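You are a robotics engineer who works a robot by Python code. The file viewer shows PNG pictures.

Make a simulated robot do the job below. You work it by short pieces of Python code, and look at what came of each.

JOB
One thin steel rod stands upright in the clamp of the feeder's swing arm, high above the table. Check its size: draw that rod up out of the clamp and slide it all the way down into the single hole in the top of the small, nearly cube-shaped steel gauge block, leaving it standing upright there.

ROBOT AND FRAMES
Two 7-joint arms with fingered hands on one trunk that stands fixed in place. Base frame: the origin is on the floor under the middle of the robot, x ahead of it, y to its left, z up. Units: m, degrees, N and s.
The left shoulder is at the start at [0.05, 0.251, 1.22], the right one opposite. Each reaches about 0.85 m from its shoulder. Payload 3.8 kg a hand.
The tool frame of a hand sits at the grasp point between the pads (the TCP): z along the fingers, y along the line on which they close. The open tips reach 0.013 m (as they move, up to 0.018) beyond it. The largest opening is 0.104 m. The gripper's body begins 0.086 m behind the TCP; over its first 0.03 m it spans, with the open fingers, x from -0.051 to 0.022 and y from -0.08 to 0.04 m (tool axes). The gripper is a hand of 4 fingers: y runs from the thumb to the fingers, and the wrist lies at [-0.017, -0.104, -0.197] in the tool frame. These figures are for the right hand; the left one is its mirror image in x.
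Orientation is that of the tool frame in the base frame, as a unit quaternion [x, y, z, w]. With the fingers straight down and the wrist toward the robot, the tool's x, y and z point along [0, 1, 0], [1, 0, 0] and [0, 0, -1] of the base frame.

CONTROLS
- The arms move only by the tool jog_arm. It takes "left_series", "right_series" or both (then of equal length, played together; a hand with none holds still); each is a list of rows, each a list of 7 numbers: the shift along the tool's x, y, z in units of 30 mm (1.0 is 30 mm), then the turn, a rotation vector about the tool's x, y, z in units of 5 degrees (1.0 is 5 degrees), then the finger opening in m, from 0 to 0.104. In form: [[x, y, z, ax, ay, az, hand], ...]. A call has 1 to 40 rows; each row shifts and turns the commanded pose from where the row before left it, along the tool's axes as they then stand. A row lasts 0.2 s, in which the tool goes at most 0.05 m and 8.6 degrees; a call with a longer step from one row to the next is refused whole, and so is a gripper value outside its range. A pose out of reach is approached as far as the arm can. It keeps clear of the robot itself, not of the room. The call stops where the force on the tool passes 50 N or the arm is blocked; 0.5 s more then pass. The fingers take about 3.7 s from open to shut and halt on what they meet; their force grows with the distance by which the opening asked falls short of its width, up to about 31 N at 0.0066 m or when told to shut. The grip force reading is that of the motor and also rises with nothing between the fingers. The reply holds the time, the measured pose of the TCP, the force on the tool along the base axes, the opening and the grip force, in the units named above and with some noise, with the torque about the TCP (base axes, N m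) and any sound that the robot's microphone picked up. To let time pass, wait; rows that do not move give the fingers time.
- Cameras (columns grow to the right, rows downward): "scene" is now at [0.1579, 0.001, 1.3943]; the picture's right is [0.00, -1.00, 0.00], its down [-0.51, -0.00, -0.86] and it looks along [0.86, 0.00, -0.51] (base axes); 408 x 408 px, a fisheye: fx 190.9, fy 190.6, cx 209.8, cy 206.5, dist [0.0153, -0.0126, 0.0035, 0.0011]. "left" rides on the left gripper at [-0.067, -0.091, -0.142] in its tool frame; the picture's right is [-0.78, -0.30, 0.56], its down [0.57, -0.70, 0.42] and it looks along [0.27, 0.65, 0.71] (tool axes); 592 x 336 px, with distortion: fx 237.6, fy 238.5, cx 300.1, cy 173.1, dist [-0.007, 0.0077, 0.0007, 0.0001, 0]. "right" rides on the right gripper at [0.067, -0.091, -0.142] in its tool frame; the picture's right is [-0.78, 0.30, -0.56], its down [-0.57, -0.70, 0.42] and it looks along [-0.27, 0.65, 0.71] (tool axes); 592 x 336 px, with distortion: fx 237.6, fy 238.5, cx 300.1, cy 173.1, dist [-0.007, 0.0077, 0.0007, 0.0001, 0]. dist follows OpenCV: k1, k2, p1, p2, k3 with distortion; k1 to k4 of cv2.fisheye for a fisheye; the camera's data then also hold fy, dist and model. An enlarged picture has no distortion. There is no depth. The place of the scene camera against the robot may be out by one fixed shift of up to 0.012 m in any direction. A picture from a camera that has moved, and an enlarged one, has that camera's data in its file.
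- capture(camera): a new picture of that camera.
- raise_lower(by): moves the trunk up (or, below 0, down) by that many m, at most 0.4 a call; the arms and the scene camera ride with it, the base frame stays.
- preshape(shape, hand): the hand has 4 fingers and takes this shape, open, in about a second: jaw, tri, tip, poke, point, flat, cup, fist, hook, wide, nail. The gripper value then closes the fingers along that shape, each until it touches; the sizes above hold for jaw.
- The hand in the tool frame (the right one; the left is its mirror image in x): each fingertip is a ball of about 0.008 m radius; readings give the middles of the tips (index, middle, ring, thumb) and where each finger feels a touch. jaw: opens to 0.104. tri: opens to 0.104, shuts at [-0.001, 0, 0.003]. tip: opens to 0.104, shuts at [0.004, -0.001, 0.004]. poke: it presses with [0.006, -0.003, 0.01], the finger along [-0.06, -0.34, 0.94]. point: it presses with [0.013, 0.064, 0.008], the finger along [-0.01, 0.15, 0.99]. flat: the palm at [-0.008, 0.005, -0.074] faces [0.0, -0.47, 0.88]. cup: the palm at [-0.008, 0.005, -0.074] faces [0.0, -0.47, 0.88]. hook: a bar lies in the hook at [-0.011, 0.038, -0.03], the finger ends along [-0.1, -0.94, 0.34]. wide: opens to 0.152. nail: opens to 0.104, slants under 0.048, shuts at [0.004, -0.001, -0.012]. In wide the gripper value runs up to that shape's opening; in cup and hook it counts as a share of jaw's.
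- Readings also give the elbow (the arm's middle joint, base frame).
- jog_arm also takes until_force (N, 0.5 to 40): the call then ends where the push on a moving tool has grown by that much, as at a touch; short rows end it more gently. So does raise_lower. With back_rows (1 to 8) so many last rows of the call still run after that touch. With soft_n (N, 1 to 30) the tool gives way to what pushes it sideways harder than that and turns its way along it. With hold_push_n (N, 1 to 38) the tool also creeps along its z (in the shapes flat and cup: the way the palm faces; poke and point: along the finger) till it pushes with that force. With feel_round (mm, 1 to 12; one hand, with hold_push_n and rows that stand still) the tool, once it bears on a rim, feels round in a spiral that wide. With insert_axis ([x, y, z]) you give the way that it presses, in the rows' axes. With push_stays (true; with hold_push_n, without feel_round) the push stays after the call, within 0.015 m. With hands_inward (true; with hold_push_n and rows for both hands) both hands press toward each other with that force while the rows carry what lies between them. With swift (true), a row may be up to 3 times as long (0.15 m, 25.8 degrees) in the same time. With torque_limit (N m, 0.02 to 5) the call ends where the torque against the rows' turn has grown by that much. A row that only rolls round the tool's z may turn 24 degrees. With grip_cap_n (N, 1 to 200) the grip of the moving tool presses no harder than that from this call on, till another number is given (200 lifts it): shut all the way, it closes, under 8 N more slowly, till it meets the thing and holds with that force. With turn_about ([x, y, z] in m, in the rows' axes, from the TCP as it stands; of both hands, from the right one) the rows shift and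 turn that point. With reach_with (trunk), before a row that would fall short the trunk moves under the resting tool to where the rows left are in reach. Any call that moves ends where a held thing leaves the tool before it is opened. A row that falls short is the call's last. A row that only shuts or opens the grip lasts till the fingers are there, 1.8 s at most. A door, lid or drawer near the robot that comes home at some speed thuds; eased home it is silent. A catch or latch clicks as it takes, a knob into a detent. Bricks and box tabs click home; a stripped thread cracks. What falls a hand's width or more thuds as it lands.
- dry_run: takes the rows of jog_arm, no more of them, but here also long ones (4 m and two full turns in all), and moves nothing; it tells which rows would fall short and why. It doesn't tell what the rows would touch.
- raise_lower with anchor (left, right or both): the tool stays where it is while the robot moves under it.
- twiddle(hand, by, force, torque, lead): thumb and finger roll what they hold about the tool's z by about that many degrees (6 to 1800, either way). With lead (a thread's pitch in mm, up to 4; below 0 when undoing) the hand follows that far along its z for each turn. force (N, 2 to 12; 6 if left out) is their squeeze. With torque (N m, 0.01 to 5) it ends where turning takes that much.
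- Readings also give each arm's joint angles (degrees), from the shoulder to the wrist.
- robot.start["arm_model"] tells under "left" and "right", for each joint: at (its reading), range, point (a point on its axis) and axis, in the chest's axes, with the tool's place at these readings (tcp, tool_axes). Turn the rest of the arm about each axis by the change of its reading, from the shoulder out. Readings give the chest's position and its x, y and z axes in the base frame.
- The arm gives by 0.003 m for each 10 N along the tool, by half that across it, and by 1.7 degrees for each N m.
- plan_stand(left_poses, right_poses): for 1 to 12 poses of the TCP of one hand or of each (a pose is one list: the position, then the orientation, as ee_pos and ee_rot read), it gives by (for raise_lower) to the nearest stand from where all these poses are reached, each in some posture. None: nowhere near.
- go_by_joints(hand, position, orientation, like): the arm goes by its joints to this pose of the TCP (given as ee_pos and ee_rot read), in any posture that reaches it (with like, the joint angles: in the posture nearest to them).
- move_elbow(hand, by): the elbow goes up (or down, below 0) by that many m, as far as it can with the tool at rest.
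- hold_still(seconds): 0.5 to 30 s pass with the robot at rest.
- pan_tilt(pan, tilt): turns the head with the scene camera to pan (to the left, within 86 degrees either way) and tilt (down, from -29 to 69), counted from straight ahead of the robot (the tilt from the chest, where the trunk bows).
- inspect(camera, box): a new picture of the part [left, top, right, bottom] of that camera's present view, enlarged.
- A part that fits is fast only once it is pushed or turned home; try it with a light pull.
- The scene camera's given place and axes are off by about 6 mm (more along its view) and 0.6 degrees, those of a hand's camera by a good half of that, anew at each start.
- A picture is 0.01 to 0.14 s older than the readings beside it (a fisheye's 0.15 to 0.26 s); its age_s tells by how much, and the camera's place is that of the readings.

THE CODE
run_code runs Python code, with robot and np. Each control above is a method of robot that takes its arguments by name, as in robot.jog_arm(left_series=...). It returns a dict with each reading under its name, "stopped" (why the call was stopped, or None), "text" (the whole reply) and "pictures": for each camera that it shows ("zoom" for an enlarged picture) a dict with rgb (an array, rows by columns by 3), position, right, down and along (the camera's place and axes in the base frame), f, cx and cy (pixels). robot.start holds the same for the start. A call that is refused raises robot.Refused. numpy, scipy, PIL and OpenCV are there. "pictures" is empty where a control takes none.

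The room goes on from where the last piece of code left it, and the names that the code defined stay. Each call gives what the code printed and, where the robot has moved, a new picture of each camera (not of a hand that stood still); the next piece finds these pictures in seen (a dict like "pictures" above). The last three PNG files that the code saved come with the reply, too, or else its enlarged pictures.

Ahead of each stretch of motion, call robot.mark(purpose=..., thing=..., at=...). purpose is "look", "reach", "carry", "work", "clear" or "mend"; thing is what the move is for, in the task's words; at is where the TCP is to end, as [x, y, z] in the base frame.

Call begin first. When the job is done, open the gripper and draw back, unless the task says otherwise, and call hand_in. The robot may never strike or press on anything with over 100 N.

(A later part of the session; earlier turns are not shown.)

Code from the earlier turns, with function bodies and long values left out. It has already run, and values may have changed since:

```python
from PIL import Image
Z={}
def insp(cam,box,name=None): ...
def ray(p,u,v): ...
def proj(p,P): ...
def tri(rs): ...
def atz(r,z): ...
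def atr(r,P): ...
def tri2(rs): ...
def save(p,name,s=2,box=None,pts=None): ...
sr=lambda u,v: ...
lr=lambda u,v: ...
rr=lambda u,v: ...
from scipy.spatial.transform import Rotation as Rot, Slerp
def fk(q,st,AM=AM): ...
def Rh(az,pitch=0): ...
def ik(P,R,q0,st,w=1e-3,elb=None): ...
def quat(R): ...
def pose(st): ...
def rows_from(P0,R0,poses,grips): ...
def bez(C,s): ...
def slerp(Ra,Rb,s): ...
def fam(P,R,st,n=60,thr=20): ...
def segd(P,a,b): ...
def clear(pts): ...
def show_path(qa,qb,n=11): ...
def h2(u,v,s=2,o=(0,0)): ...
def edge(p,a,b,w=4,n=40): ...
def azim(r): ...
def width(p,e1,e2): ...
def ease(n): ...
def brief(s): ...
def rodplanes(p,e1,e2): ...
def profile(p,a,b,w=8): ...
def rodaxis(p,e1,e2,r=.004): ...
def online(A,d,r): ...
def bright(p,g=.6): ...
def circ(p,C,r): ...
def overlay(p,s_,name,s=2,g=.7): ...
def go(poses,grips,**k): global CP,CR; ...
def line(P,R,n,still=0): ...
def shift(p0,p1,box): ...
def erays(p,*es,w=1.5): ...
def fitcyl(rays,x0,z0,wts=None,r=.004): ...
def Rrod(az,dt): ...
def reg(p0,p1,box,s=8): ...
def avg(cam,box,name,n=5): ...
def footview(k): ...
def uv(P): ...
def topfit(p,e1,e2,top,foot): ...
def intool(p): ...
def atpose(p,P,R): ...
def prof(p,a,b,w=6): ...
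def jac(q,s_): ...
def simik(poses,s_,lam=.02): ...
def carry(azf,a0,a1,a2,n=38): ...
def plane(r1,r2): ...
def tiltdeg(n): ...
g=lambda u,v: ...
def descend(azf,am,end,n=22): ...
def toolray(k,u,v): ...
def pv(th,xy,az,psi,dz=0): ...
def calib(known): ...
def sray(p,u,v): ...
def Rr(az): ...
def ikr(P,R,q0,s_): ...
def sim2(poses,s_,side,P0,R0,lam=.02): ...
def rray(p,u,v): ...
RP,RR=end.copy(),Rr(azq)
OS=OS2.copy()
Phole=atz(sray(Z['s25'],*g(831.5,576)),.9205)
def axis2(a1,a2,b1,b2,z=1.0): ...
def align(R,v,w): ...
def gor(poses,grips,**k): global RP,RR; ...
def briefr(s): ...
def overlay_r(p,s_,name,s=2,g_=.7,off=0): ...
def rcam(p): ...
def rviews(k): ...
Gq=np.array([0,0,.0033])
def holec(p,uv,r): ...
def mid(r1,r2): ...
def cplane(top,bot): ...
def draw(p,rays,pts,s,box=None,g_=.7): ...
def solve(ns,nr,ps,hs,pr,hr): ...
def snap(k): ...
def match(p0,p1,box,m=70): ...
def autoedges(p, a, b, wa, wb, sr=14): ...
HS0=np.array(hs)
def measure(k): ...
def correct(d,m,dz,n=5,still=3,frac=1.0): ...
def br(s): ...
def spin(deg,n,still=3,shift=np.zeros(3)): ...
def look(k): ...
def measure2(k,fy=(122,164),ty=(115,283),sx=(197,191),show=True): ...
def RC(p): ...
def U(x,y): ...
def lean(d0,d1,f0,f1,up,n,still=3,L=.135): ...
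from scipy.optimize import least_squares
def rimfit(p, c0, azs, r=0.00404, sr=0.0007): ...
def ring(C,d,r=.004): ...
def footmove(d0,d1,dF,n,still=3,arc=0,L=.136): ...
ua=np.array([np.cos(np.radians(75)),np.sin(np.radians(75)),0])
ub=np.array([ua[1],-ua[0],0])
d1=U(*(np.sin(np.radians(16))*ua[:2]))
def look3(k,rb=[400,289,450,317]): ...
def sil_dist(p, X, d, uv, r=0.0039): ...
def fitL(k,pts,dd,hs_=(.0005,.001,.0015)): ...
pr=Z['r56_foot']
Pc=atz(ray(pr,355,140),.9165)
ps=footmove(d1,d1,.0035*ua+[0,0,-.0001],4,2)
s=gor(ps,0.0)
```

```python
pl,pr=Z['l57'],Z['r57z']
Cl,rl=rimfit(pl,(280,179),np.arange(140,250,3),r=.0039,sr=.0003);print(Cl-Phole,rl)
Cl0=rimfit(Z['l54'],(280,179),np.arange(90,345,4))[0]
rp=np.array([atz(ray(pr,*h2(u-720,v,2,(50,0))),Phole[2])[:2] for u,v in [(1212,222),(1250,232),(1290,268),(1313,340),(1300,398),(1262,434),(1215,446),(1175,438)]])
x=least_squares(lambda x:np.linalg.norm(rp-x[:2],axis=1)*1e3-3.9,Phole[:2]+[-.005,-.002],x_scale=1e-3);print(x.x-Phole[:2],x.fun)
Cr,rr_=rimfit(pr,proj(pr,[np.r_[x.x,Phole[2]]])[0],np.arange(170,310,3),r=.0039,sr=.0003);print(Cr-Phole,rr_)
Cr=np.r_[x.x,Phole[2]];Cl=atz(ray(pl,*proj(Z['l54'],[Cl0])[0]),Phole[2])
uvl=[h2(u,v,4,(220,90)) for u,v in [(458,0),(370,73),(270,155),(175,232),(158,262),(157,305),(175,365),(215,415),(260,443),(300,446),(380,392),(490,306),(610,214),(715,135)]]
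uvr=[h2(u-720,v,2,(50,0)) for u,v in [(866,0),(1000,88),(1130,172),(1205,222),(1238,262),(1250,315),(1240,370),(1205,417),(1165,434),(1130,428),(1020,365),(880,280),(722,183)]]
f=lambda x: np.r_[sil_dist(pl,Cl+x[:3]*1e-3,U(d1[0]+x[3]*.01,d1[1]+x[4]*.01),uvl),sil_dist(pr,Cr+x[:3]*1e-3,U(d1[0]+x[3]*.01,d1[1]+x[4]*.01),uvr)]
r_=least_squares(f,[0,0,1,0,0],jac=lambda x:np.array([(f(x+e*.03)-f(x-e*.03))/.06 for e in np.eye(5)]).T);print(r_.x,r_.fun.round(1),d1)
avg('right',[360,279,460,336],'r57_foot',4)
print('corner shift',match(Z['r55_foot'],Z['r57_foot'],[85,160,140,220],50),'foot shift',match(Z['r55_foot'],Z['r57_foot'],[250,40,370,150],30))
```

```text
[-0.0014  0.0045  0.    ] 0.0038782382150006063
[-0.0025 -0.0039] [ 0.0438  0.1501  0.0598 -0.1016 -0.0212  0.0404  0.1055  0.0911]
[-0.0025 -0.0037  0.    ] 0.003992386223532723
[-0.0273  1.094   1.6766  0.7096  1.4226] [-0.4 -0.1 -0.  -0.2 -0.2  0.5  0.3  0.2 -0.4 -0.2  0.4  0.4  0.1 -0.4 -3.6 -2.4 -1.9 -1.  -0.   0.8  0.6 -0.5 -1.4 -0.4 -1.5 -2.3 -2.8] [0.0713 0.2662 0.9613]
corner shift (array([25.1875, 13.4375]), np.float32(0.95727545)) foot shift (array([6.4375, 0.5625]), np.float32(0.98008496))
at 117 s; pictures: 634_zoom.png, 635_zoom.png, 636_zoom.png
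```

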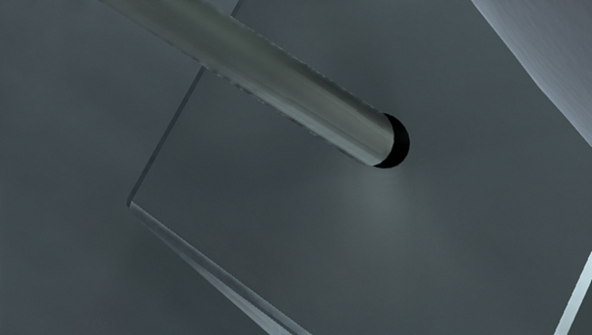

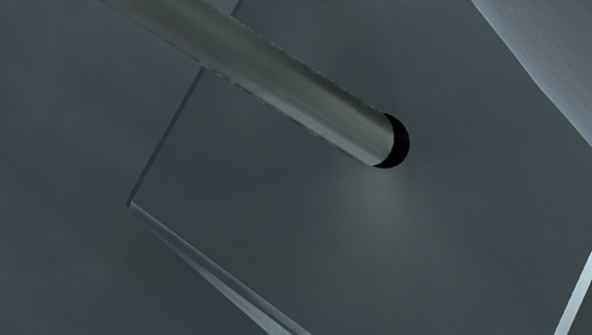

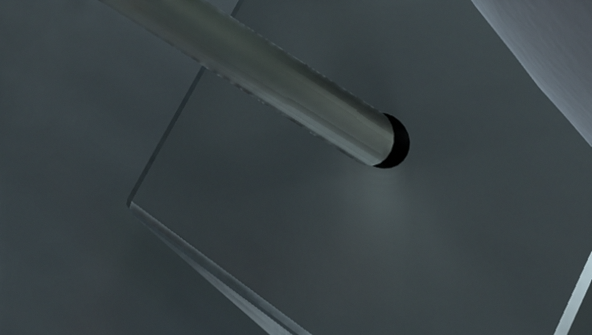

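```python
def path(pts,still=2):
    o=[(RP+1e-3*(a*ua+b*ub+np.array([0,0,z])),RR.copy()) for a,b,z in pts]
    return o+[o[-1]]*still
ps=path([(-.5,0,.6),(-1.8,.1,.8),(-2.8,.2,.5),(-3.0,.25,-.2)],1)
robot.mark(purpose="work",thing="steel rod into the gauge block's hole",at=[float(x) for x in ps[-1][0]])
s=gor(ps,0.0)
print(RP);briefr(s)
look3(58);sh=avg('scene',[210,220,244,254],'s58h',4)
avg('right',[360,279,460,336],'r58_foot',4)
print('corner shift',match(Z['r55_foot'],Z['r58_foot'],[85,160,140,220],50),'foot shift',match(Z['r55_foot'],Z['r58_foot'],[250,40,370,150],30))
Image.fromarray(np.hstack([draw(Z[k],[],[],12,[177,190,222,235]) for k in ('s56h','s57h','s58h')])).save('a.png')
```

```text
[ 0.7299 -0.0263  1.0503]
stopped None t 117.7
  left_gripper_width: 0.022
  left_grasp_force: 0.1
  left_fingertips: [[-0.0091, 0.0181, -0.0127], [0.0111, -0.0043, -0.0461], [0.0298, -0.0077, -0.0537], [-0.0005, -0.0198, -0.0128]]
  right_ee_pos: [0.7316, -0.0253, 1.0517]
  right_ee_rot: [0.635, 0.471, 0.494, -0.361]
  right_contact_force: [1.0, 0.6, 0.5]
  right_moment: [-0.01, 0.01, -0.02]
  right_gripper_width: 0.0038
  right_grasp_force: 7.3
  right_fingertips: [[0.0087, 0.0095, 0.0034], [-0.0107, 0.0096, 0.0045], [-0.0293, -0.004, -0.0635], [0.0001, -0.0109, 0.0024]]
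  right_touch: [[0.0077, 0.0039, 0.004], [-0.0112, 0.0038, 0.0044], -, [-0.0004, -0.004, 0.0029]]
  right_joint angles: [95.2, 22.7, -118.1, 70.2, -44.7, -17.5, -130.5]
  right_elbow: [0.3562, -0.3533, 1.2086]
  chest position: [0.0347, 0.0005, 1.2214]
corner shift (array([ 9.3125, 17.6875]), np.float32(0.929689)) foot shift (array([-15.4375,   2.4375]), np.float32(0.97555083))
at 118 s; pictures: scene, right, c.png, a.png
```

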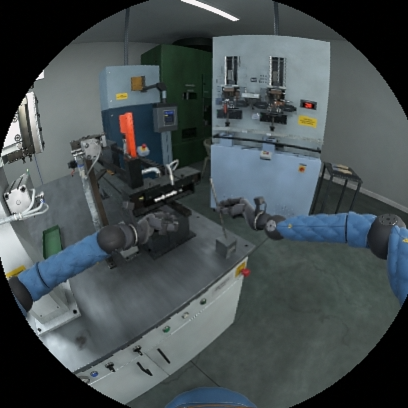

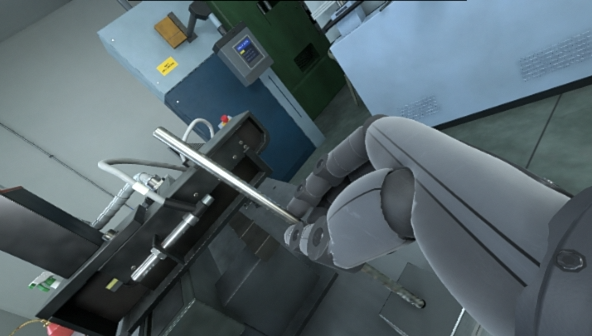

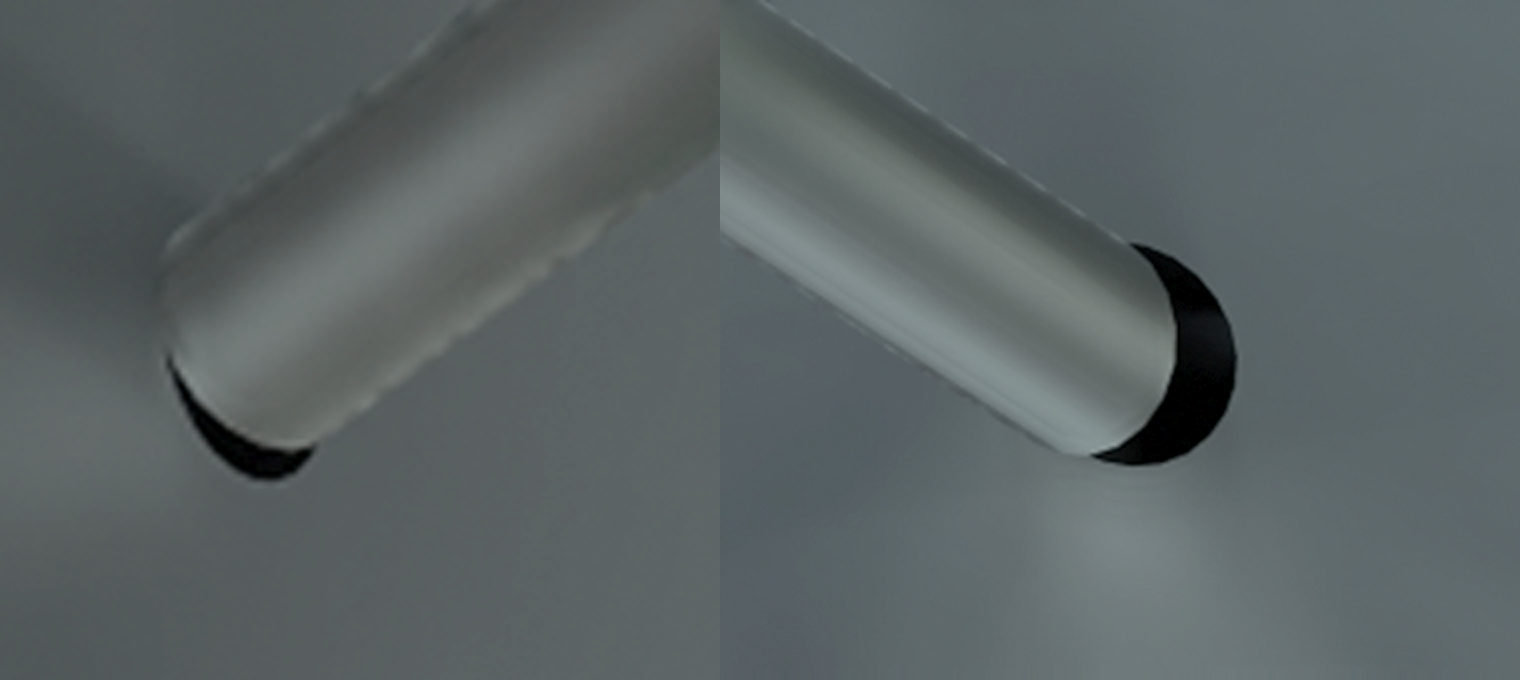

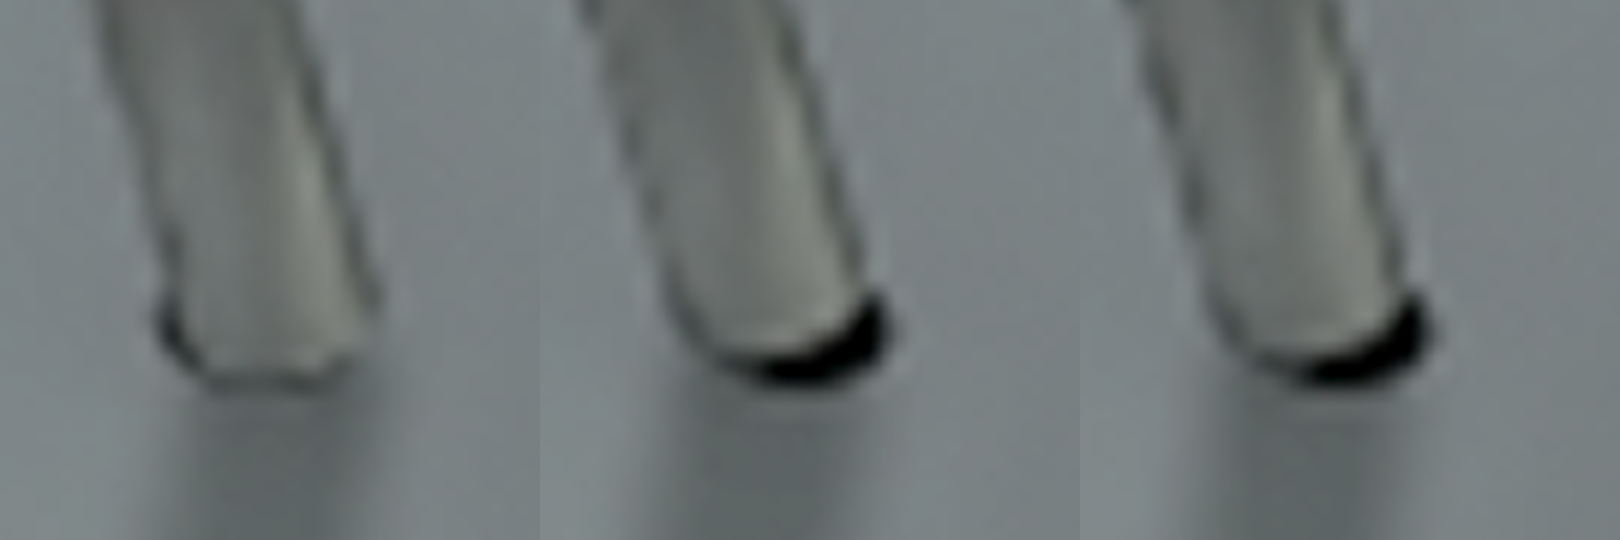

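```python
ps=path([(0,0,1.2),(-.6,-.2,2.0),(-1.2,-.4,2.0),(-1.4,-.4,.8),(-1.4,-.4,-.3),(-1.3,-.4,-.9)],3)
robot.mark(purpose="work",thing="steel rod into the gauge block's hole",at=[float(x) for x in ps[-1][0]])
s=gor(ps,0.0)
print(RP);briefr(s)
look3(59);sh=avg('scene',[210,220,244,254],'s59h',4)
Image.fromarray(np.hstack([draw(Z[k],[],[],12,[177,190,222,235]) for k in ('s56h','s58h','s59h')])).save('a.png')
```

```text
[ 0.7292 -0.0274  1.0494]
stopped None t 119.6
  left_mean force: [-0.2, -0.05, 0.14]
  left_gripper_width: 0.022
  left_grasp_force: 0.1
  left_fingertips: [[-0.0091, 0.0181, -0.0127], [0.0111, -0.0043, -0.0461], [0.0298, -0.0077, -0.0537], [-0.0005, -0.0198, -0.0128]]
  right_ee_pos: [0.7286, -0.0273, 1.0509]
  right_ee_rot: [0.635, 0.471, 0.496, -0.36]
  right_contact_force: [0.8, 0.8, 2.6]
  right_mean force: [0.42, 0.92, 2.74]
  right_moment: [0.0, -0.03, 0.02]
  right_gripper_width: 0.0038
  right_grasp_force: 7.0
  right_fingertips: [[0.0087, 0.0095, 0.0034], [-0.0107, 0.0096, 0.0045], [-0.0293, -0.004, -0.0635], [0.0012, -0.0101, 0.0034]]
  right_touch: [[0.0082, 0.0032, 0.0033], [-0.0116, 0.0043, 0.0042], -, [0.0013, -0.0041, 0.0027]]
  right_joint angles: [95.2, 23.1, -118.1, 70.7, -44.9, -17.7, -130.6]
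  right_elbow: [0.3561, -0.352, 1.2122]
  chest position: [0.0344, 0.0006, 1.2215]
at 120 s; pictures: scene, c.png, a.png
```

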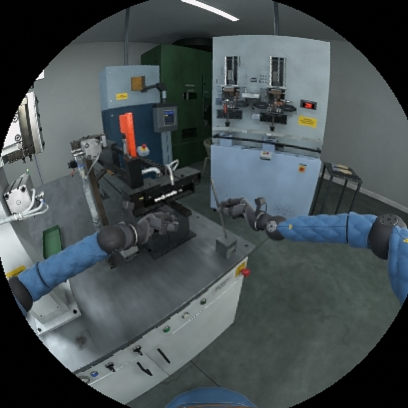

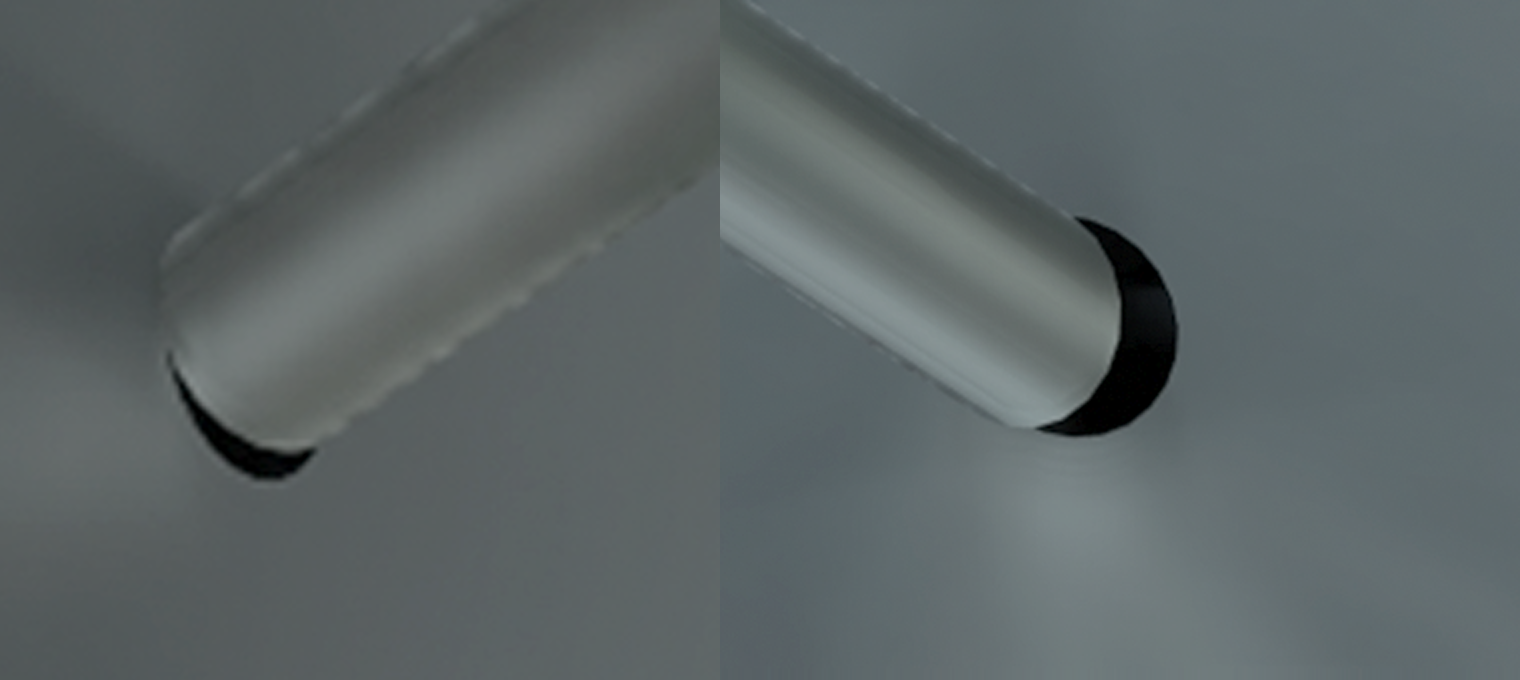

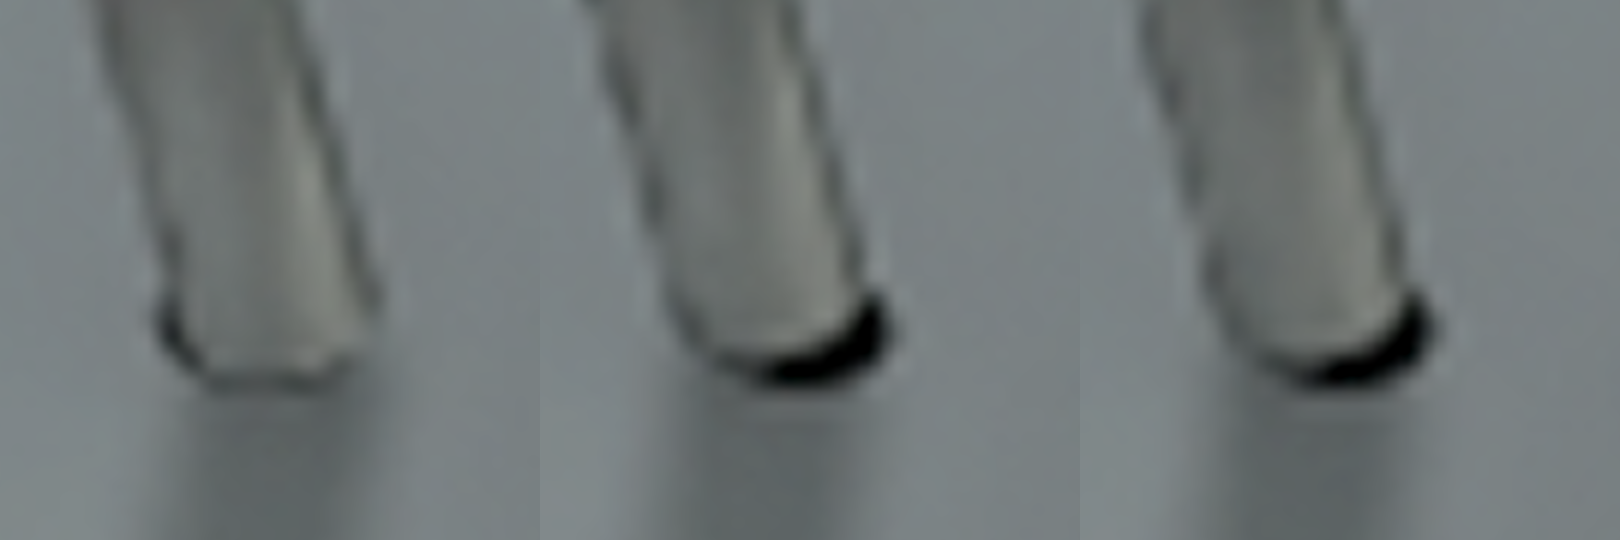

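```python
ps=path([(.3,0,2.0),(.5,0,3.8),(.5,0,4.3),(.5,0,4.3),(.5,0,3.2),(.6,0,1.6),(.7,0,.4),(.8,0,0)],3)
robot.mark(purpose="work",thing="steel rod into the gauge block's hole",at=[float(x) for x in ps[-1][0]])
s=gor(ps,0.0)
print(RP);briefr(s)
look3(60);sh=avg('scene',[210,220,244,254],'s60h',4)
Image.fromarray(np.hstack([draw(Z[k],[],[],12,[177,190,222,235]) for k in ('s56h','s59h','s60h')])).save('a.png')
```

```text
[ 0.7294 -0.0266  1.0494]
stopped None t 121.9
  left_mean force: [-0.4, -0.16, -0.05]
  left_gripper_width: 0.022
  left_grasp_force: 0.1
  left_fingertips: [[-0.0091, 0.0181, -0.0127], [0.0111, -0.0043, -0.0461], [0.0298, -0.0077, -0.0537], [-0.0005, -0.0198, -0.0128]]
  right_ee_pos: [0.7299, -0.0273, 1.0502]
  right_ee_rot: [0.635, 0.471, 0.494, -0.361]
  right_contact_force: [-0.3, 1.0, 1.3]
  right_mean force: [0.31, 0.0, 0.69]
  right_moment: [0.02, -0.02, 0.0]
  right_gripper_width: 0.0036
  right_grasp_force: 6.9
  right_fingertips: [[0.0087, 0.0095, 0.0034], [-0.0107, 0.0096, 0.0045], [-0.0293, -0.004, -0.0635], [-0.0003, -0.0112, 0.0022]]
  right_touch: [[0.0082, 0.0038, 0.0042], [-0.0113, 0.0043, 0.0037], -, [-0.0005, -0.004, 0.0039]]
  right_joint angles: [95.1, 23.0, -118.1, 70.6, -44.8, -17.7, -130.6]
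  right_elbow: [0.3561, -0.352, 1.2122]
  chest position: [0.0346, 0.0005, 1.2215]
at 122 s; pictures: scene, c.png, a.png
```

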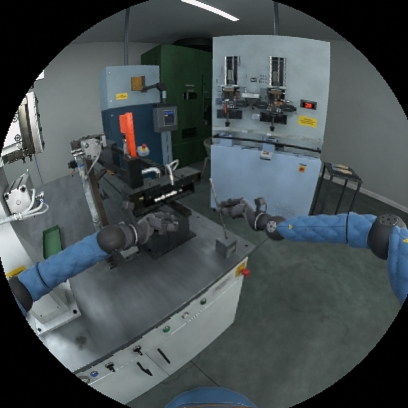

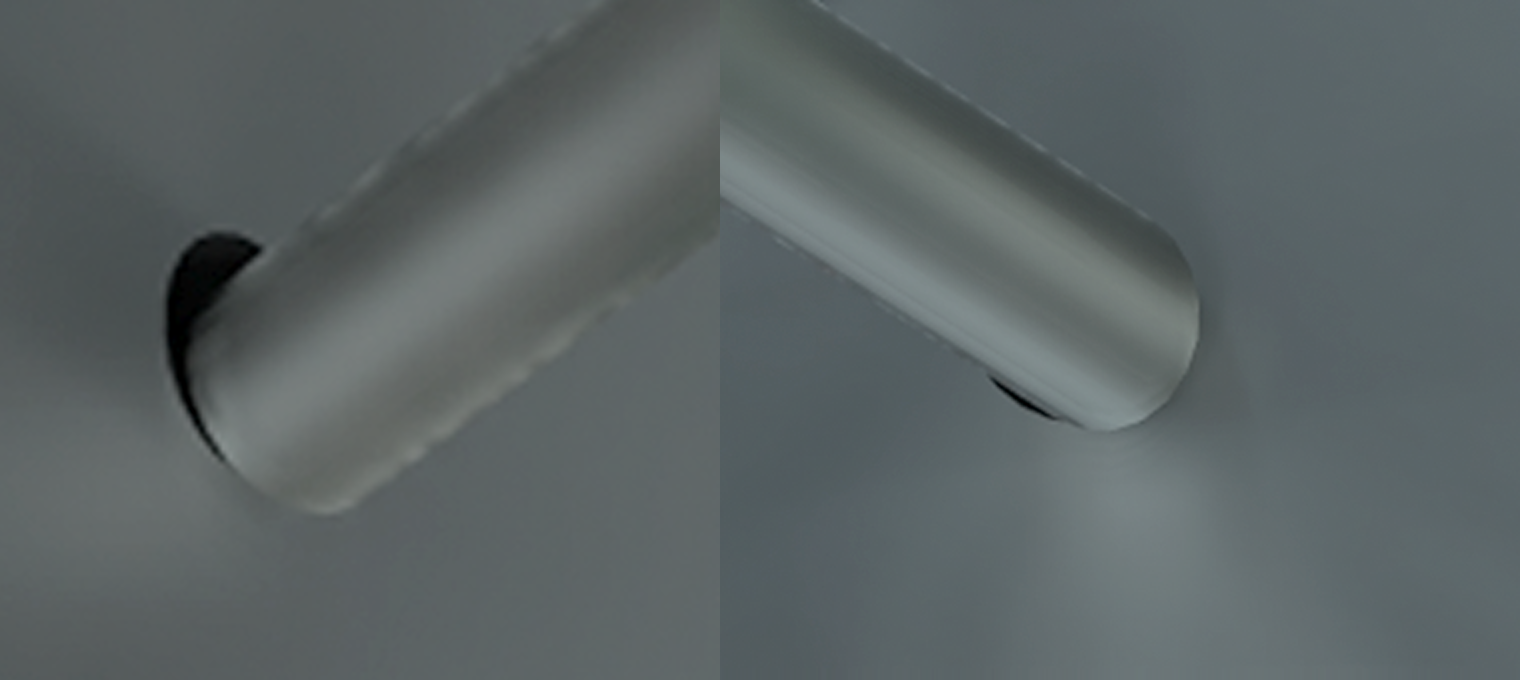

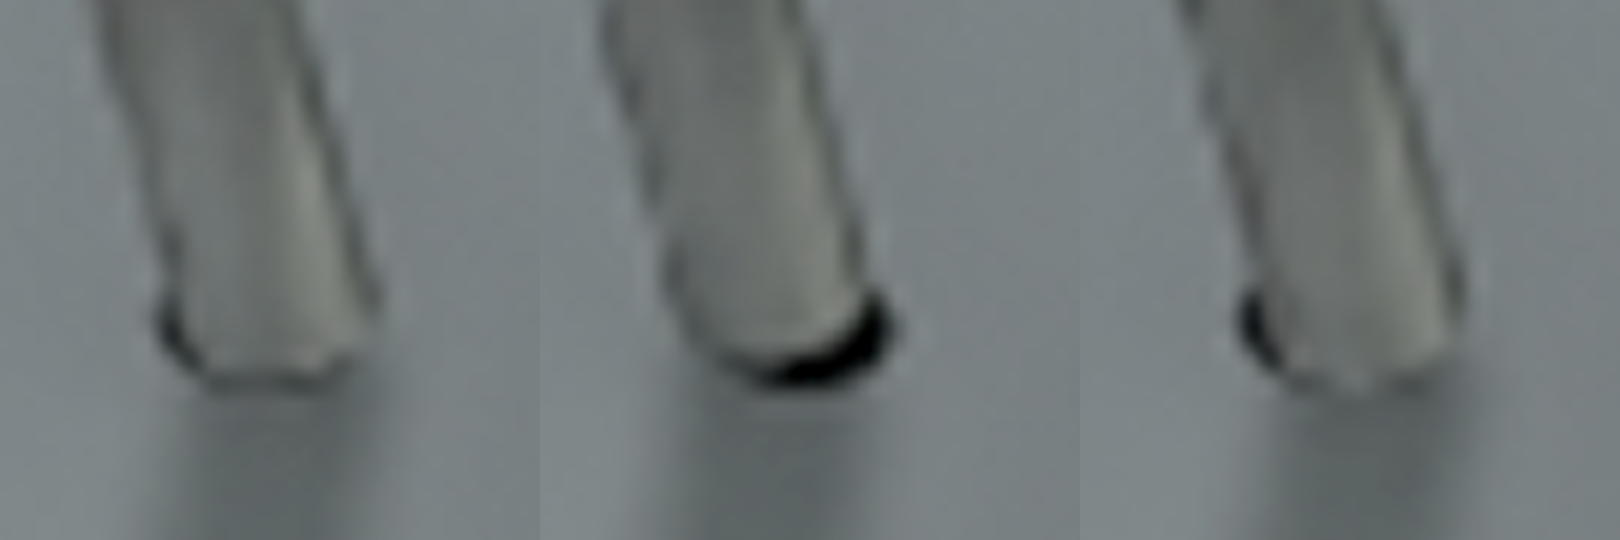

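```python
ps=path([(.8,.2,0),(2.0,.5,0),(3.2,.7,0),(4.0,.8,0),(4.3,.8,0)],3)
robot.mark(purpose="work",thing="steel rod into the gauge block's hole",at=[float(x) for x in ps[-1][0]])
s=gor(ps,0.0)
print(RP);briefr(s)
look3(61);sh=avg('scene',[210,220,244,254],'s61h',4)
Image.fromarray(np.hstack([draw(Z[k],[],[],12,[177,190,222,235]) for k in ('s57h','s60h','s61h')])).save('a.png')
```

```text
[ 0.7313 -0.0227  1.0494]
stopped None t 123.6
  left_mean force: [0.04, -0.08, -0.48]
  left_gripper_width: 0.022
  left_grasp_force: 0.1
  left_fingertips: [[-0.0091, 0.0181, -0.0127], [0.0111, -0.0043, -0.0461], [0.0298, -0.0077, -0.0537], [-0.0005, -0.0198, -0.0128]]
  right_ee_pos: [0.7308, -0.023, 1.049]
  right_ee_rot: [0.635, 0.471, 0.494, -0.361]
  right_contact_force: [0.2, -0.3, -0.6]
  right_mean force: [0.26, 0.07, -0.34]
  right_moment: [-0.02, -0.03, 0.01]
  right_gripper_width: 0.0037
  right_grasp_force: 6.5
  right_fingertips: [[0.0087, 0.0095, 0.0034], [-0.0107, 0.0096, 0.0045], [-0.0293, -0.004, -0.0635], [-0.0003, -0.0112, 0.0022]]
  right_touch: [[0.0079, 0.0033, 0.0042], [-0.0108, 0.0043, 0.0035], -, [0.0, -0.0029, 0.0027]]
  right_joint angles: [94.9, 22.2, -118.1, 69.6, -44.7, -17.5, -130.6]
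  right_elbow: [0.3623, -0.3465, 1.2116]
  chest position: [0.0348, 0.0005, 1.2214]
at 124 s; pictures: scene, right, c.png, a.png
```

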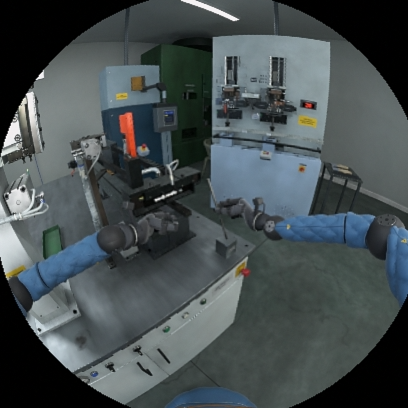

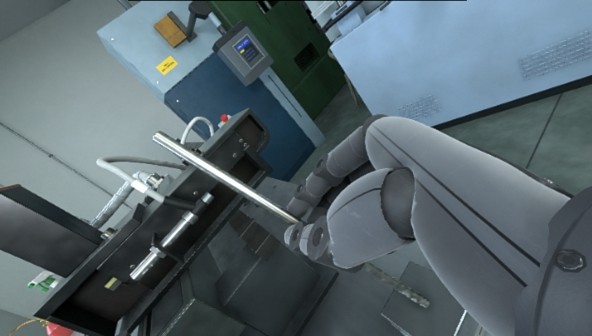

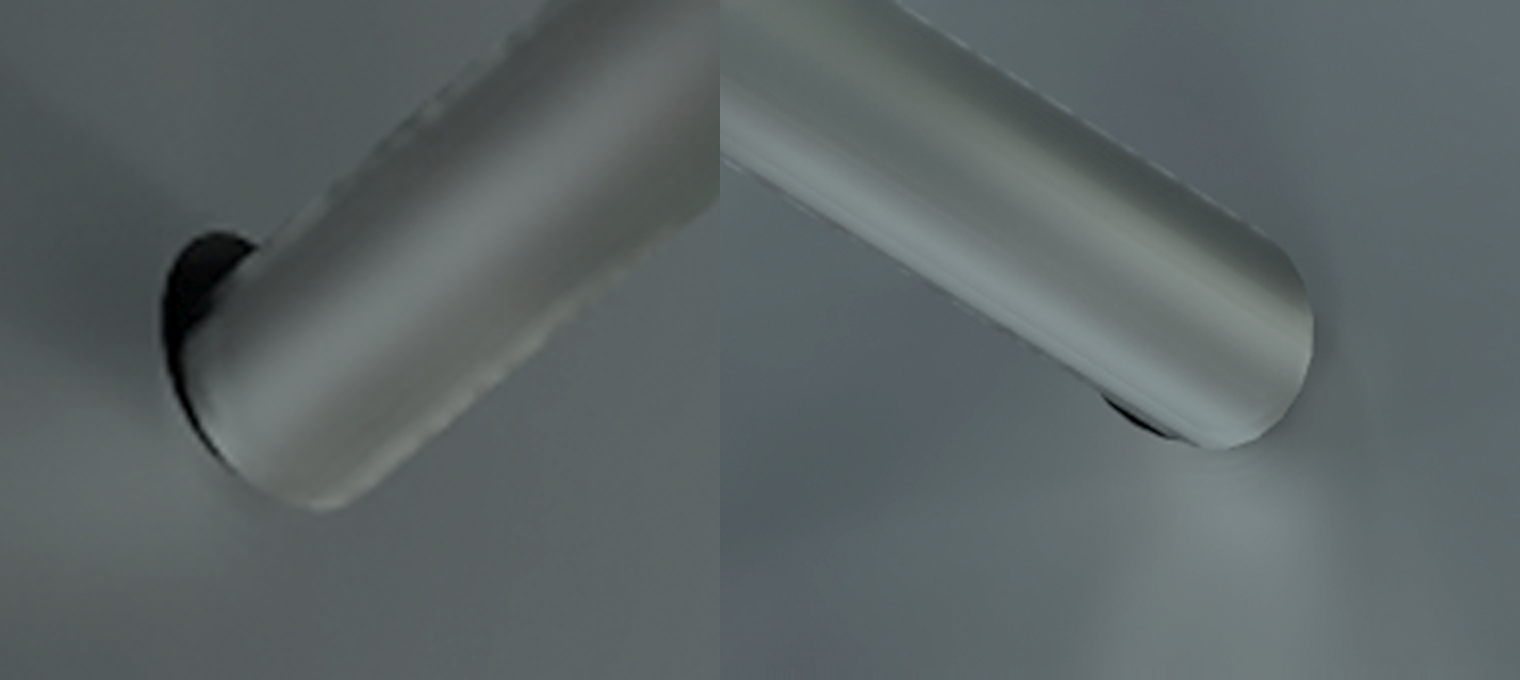

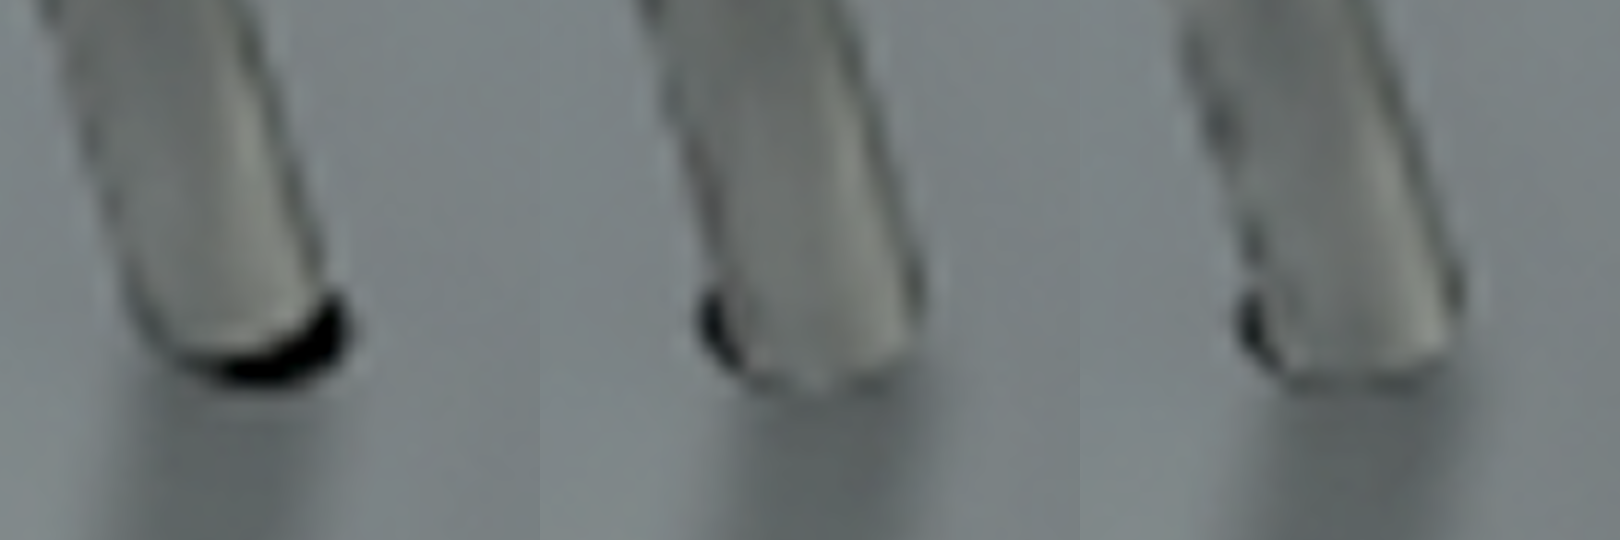

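```python
ps=path([(.6,.1,0),(1.3,.2,0),(1.7,.2,0)],3)
s=gor(ps,0.0)
print(RP);briefr(s)
look3(62);sh=avg('scene',[210,220,244,254],'s62h',4)
Image.fromarray(np.hstack([draw(Z[k],[],[],12,[177,190,222,235]) for k in ('s57h','s61h','s62h')])).save('a.png')
```

```text
[ 0.7319 -0.0211  1.0494]
stopped None t 124.9
  left_mean force: [-0.15, 0.07, -0.11]
  left_gripper_width: 0.022
  left_grasp_force: 0.1
  left_fingertips: [[-0.0091, 0.0181, -0.0127], [0.0111, -0.0043, -0.0461], [0.0298, -0.0077, -0.0537], [-0.0005, -0.0198, -0.0128]]
  right_ee_pos: [0.733, -0.0214, 1.0495]
  right_ee_rot: [0.635, 0.471, 0.494, -0.361]
  right_contact_force: [0.1, -0.1, -1.0]
  right_mean force: [0.03, 0.15, -0.78]
  right_moment: [0.01, -0.02, 0.01]
  right_gripper_width: 0.0032
  right_grasp_force: 7.1
  right_fingertips: [[0.0087, 0.0095, 0.0034], [-0.0107, 0.0096, 0.0045], [-0.0293, -0.004, -0.0635], [-0.0003, -0.0112, 0.0022]]
  right_touch: [[0.0078, 0.0036, 0.0042], [-0.0113, 0.0034, 0.0042], -, [-0.0005, -0.0043, 0.0034]]
  right_joint angles: [94.6, 21.8, -117.7, 68.9, -45.0, -17.2, -130.3]
  right_elbow: [0.3586, -0.3443, 1.2104]
  chest position: [0.0348, 0.0004, 1.2214]
at 125 s; pictures: scene, c.png, a.png
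```

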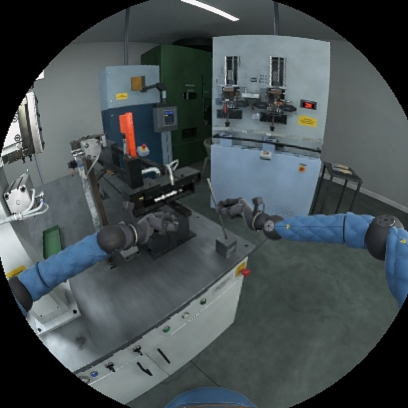

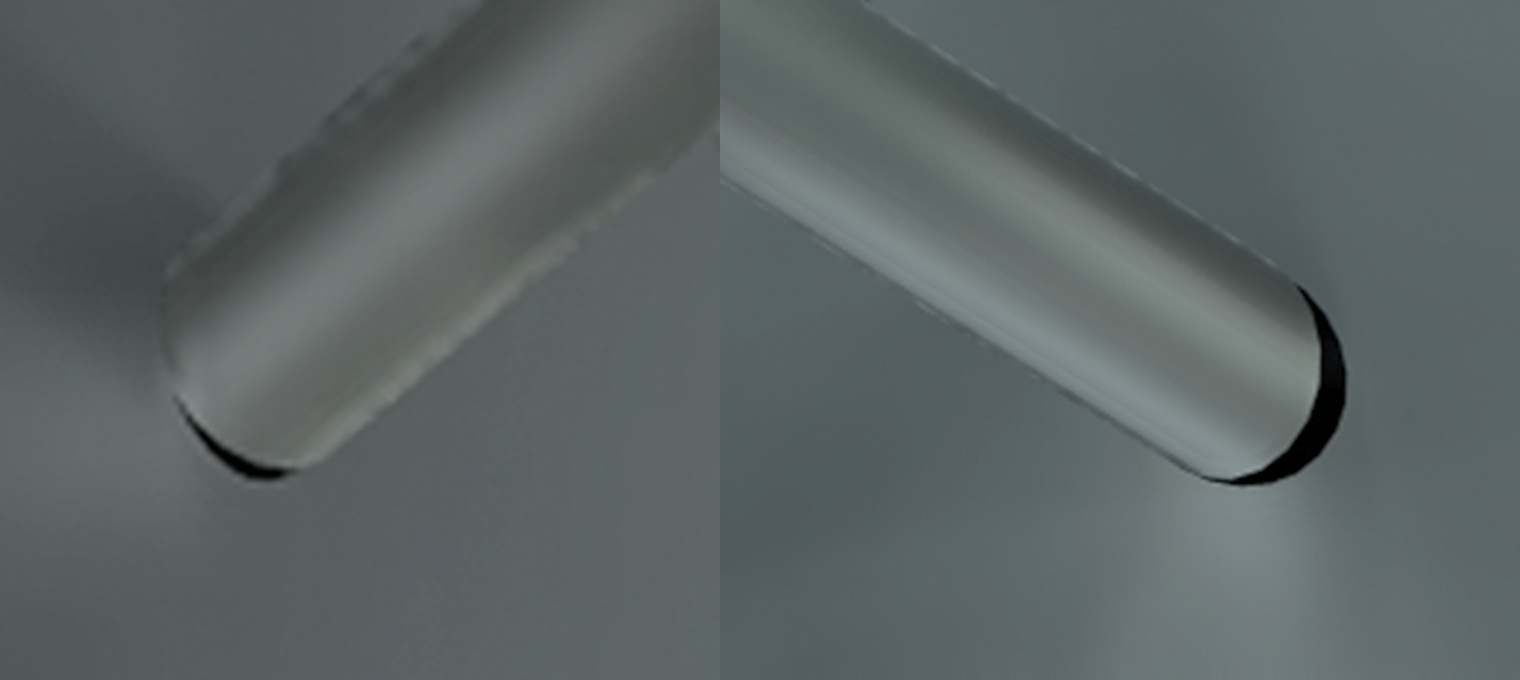

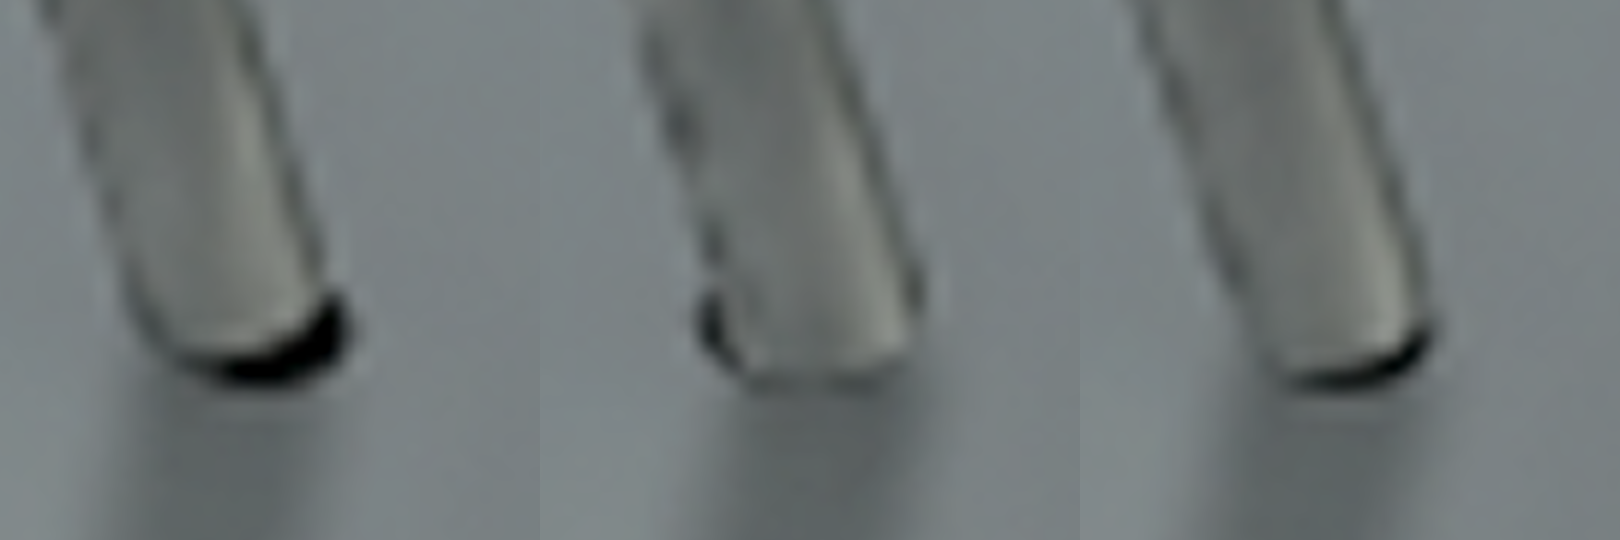

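```python
FH=np.array([.7202,-.0574,.9205])
c0=RP+RR@Gq;L0=np.linalg.norm(c0-FH);d0=(c0-FH)/L0;print(L0,d0)
dfree=(c0-(FH+.0044*ua+.0012*ub));dfree/=np.linalg.norm(dfree);print(dfree,RR.T@dfree)
def rvto(a,b):
    v=np.cross(a,b);return v/np.linalg.norm(v)*np.arccos(np.clip(a@b,-1,1))
ez=np.array([0,0,1.]);rv0=rvto(d0,ez);rv1=rvto(dfree,ez)
ps=[(RP-d0*.0008,RR),(RP-d0*.0016,RR),(RP-d0*.002,RR)]
for t in ease(12):
    w=np.clip((t-.75)/.25,0,1);R=Rot.from_rotvec((rv0*(1-w)+rv1*w)*t).as_matrix()@RR
    ps.append((FH+Rot.from_rotvec(rv0*t).apply(d0)*(L0-.002-.0006*t*t)-R@Gq,R))
ps+=[ps[-1]]*3
print(ps[-1])
robot.mark(purpose="work",thing="steel rod into the gauge block's hole",at=[float(x) for x in ps[-1][0]])
s=gor(ps,0.0)
briefr(s)
look3(63);look(63)
```

```text
0.13461343066295778 [0.0942 0.2924 0.9517]
[0.0779 0.2657 0.9609] [0.9995 0.0064 0.0299]
(array([ 0.7192, -0.0605,  1.0524]), array([[-0.015 ,  0.9544,  0.2982],
       [-0.0266, -0.2986,  0.954 ],
       [ 0.9995,  0.0064,  0.0299]]))
stopped None t 128.6
  left_mean force: [0.06, 0.12, 0.01]
  left_gripper_width: 0.022
  left_grasp_force: 0.0
  left_fingertips: [[-0.0091, 0.0181, -0.0127], [0.0111, -0.0043, -0.0461], [0.0298, -0.0077, -0.0537], [-0.0005, -0.0198, -0.0128]]
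  right_ee_pos: [0.72, -0.0613, 1.0521]
  right_ee_rot: [0.56, 0.415, 0.579, -0.424]
  right_contact_force: [0.2, 0.1, -0.6]
  right_mean force: [-0.18, -0.28, -0.88]
  right_moment: [-0.01, -0.02, 0.0]
  right_gripper_width: 0.0032
  right_grasp_force: 6.8
  right_fingertips: [[0.0087, 0.0095, 0.0034], [-0.0107, 0.0096, 0.0045], [-0.0293, -0.004, -0.0635], [-0.0003, -0.0112, 0.0022]]
  right_touch: [[0.0082, 0.0038, 0.0038], [-0.0113, 0.0034, 0.0041], -, [0.0002, -0.0036, 0.004]]
  right_joint angles: [79.2, 29.3, -99.3, 69.1, -80.1, -22.9, -105.1]
  right_elbow: [0.334, -0.387, 1.1428]
  chest position: [0.0348, 0.0003, 1.2211]
at 129 s; pictures: scene, right, c.png, a.png, b.png
```

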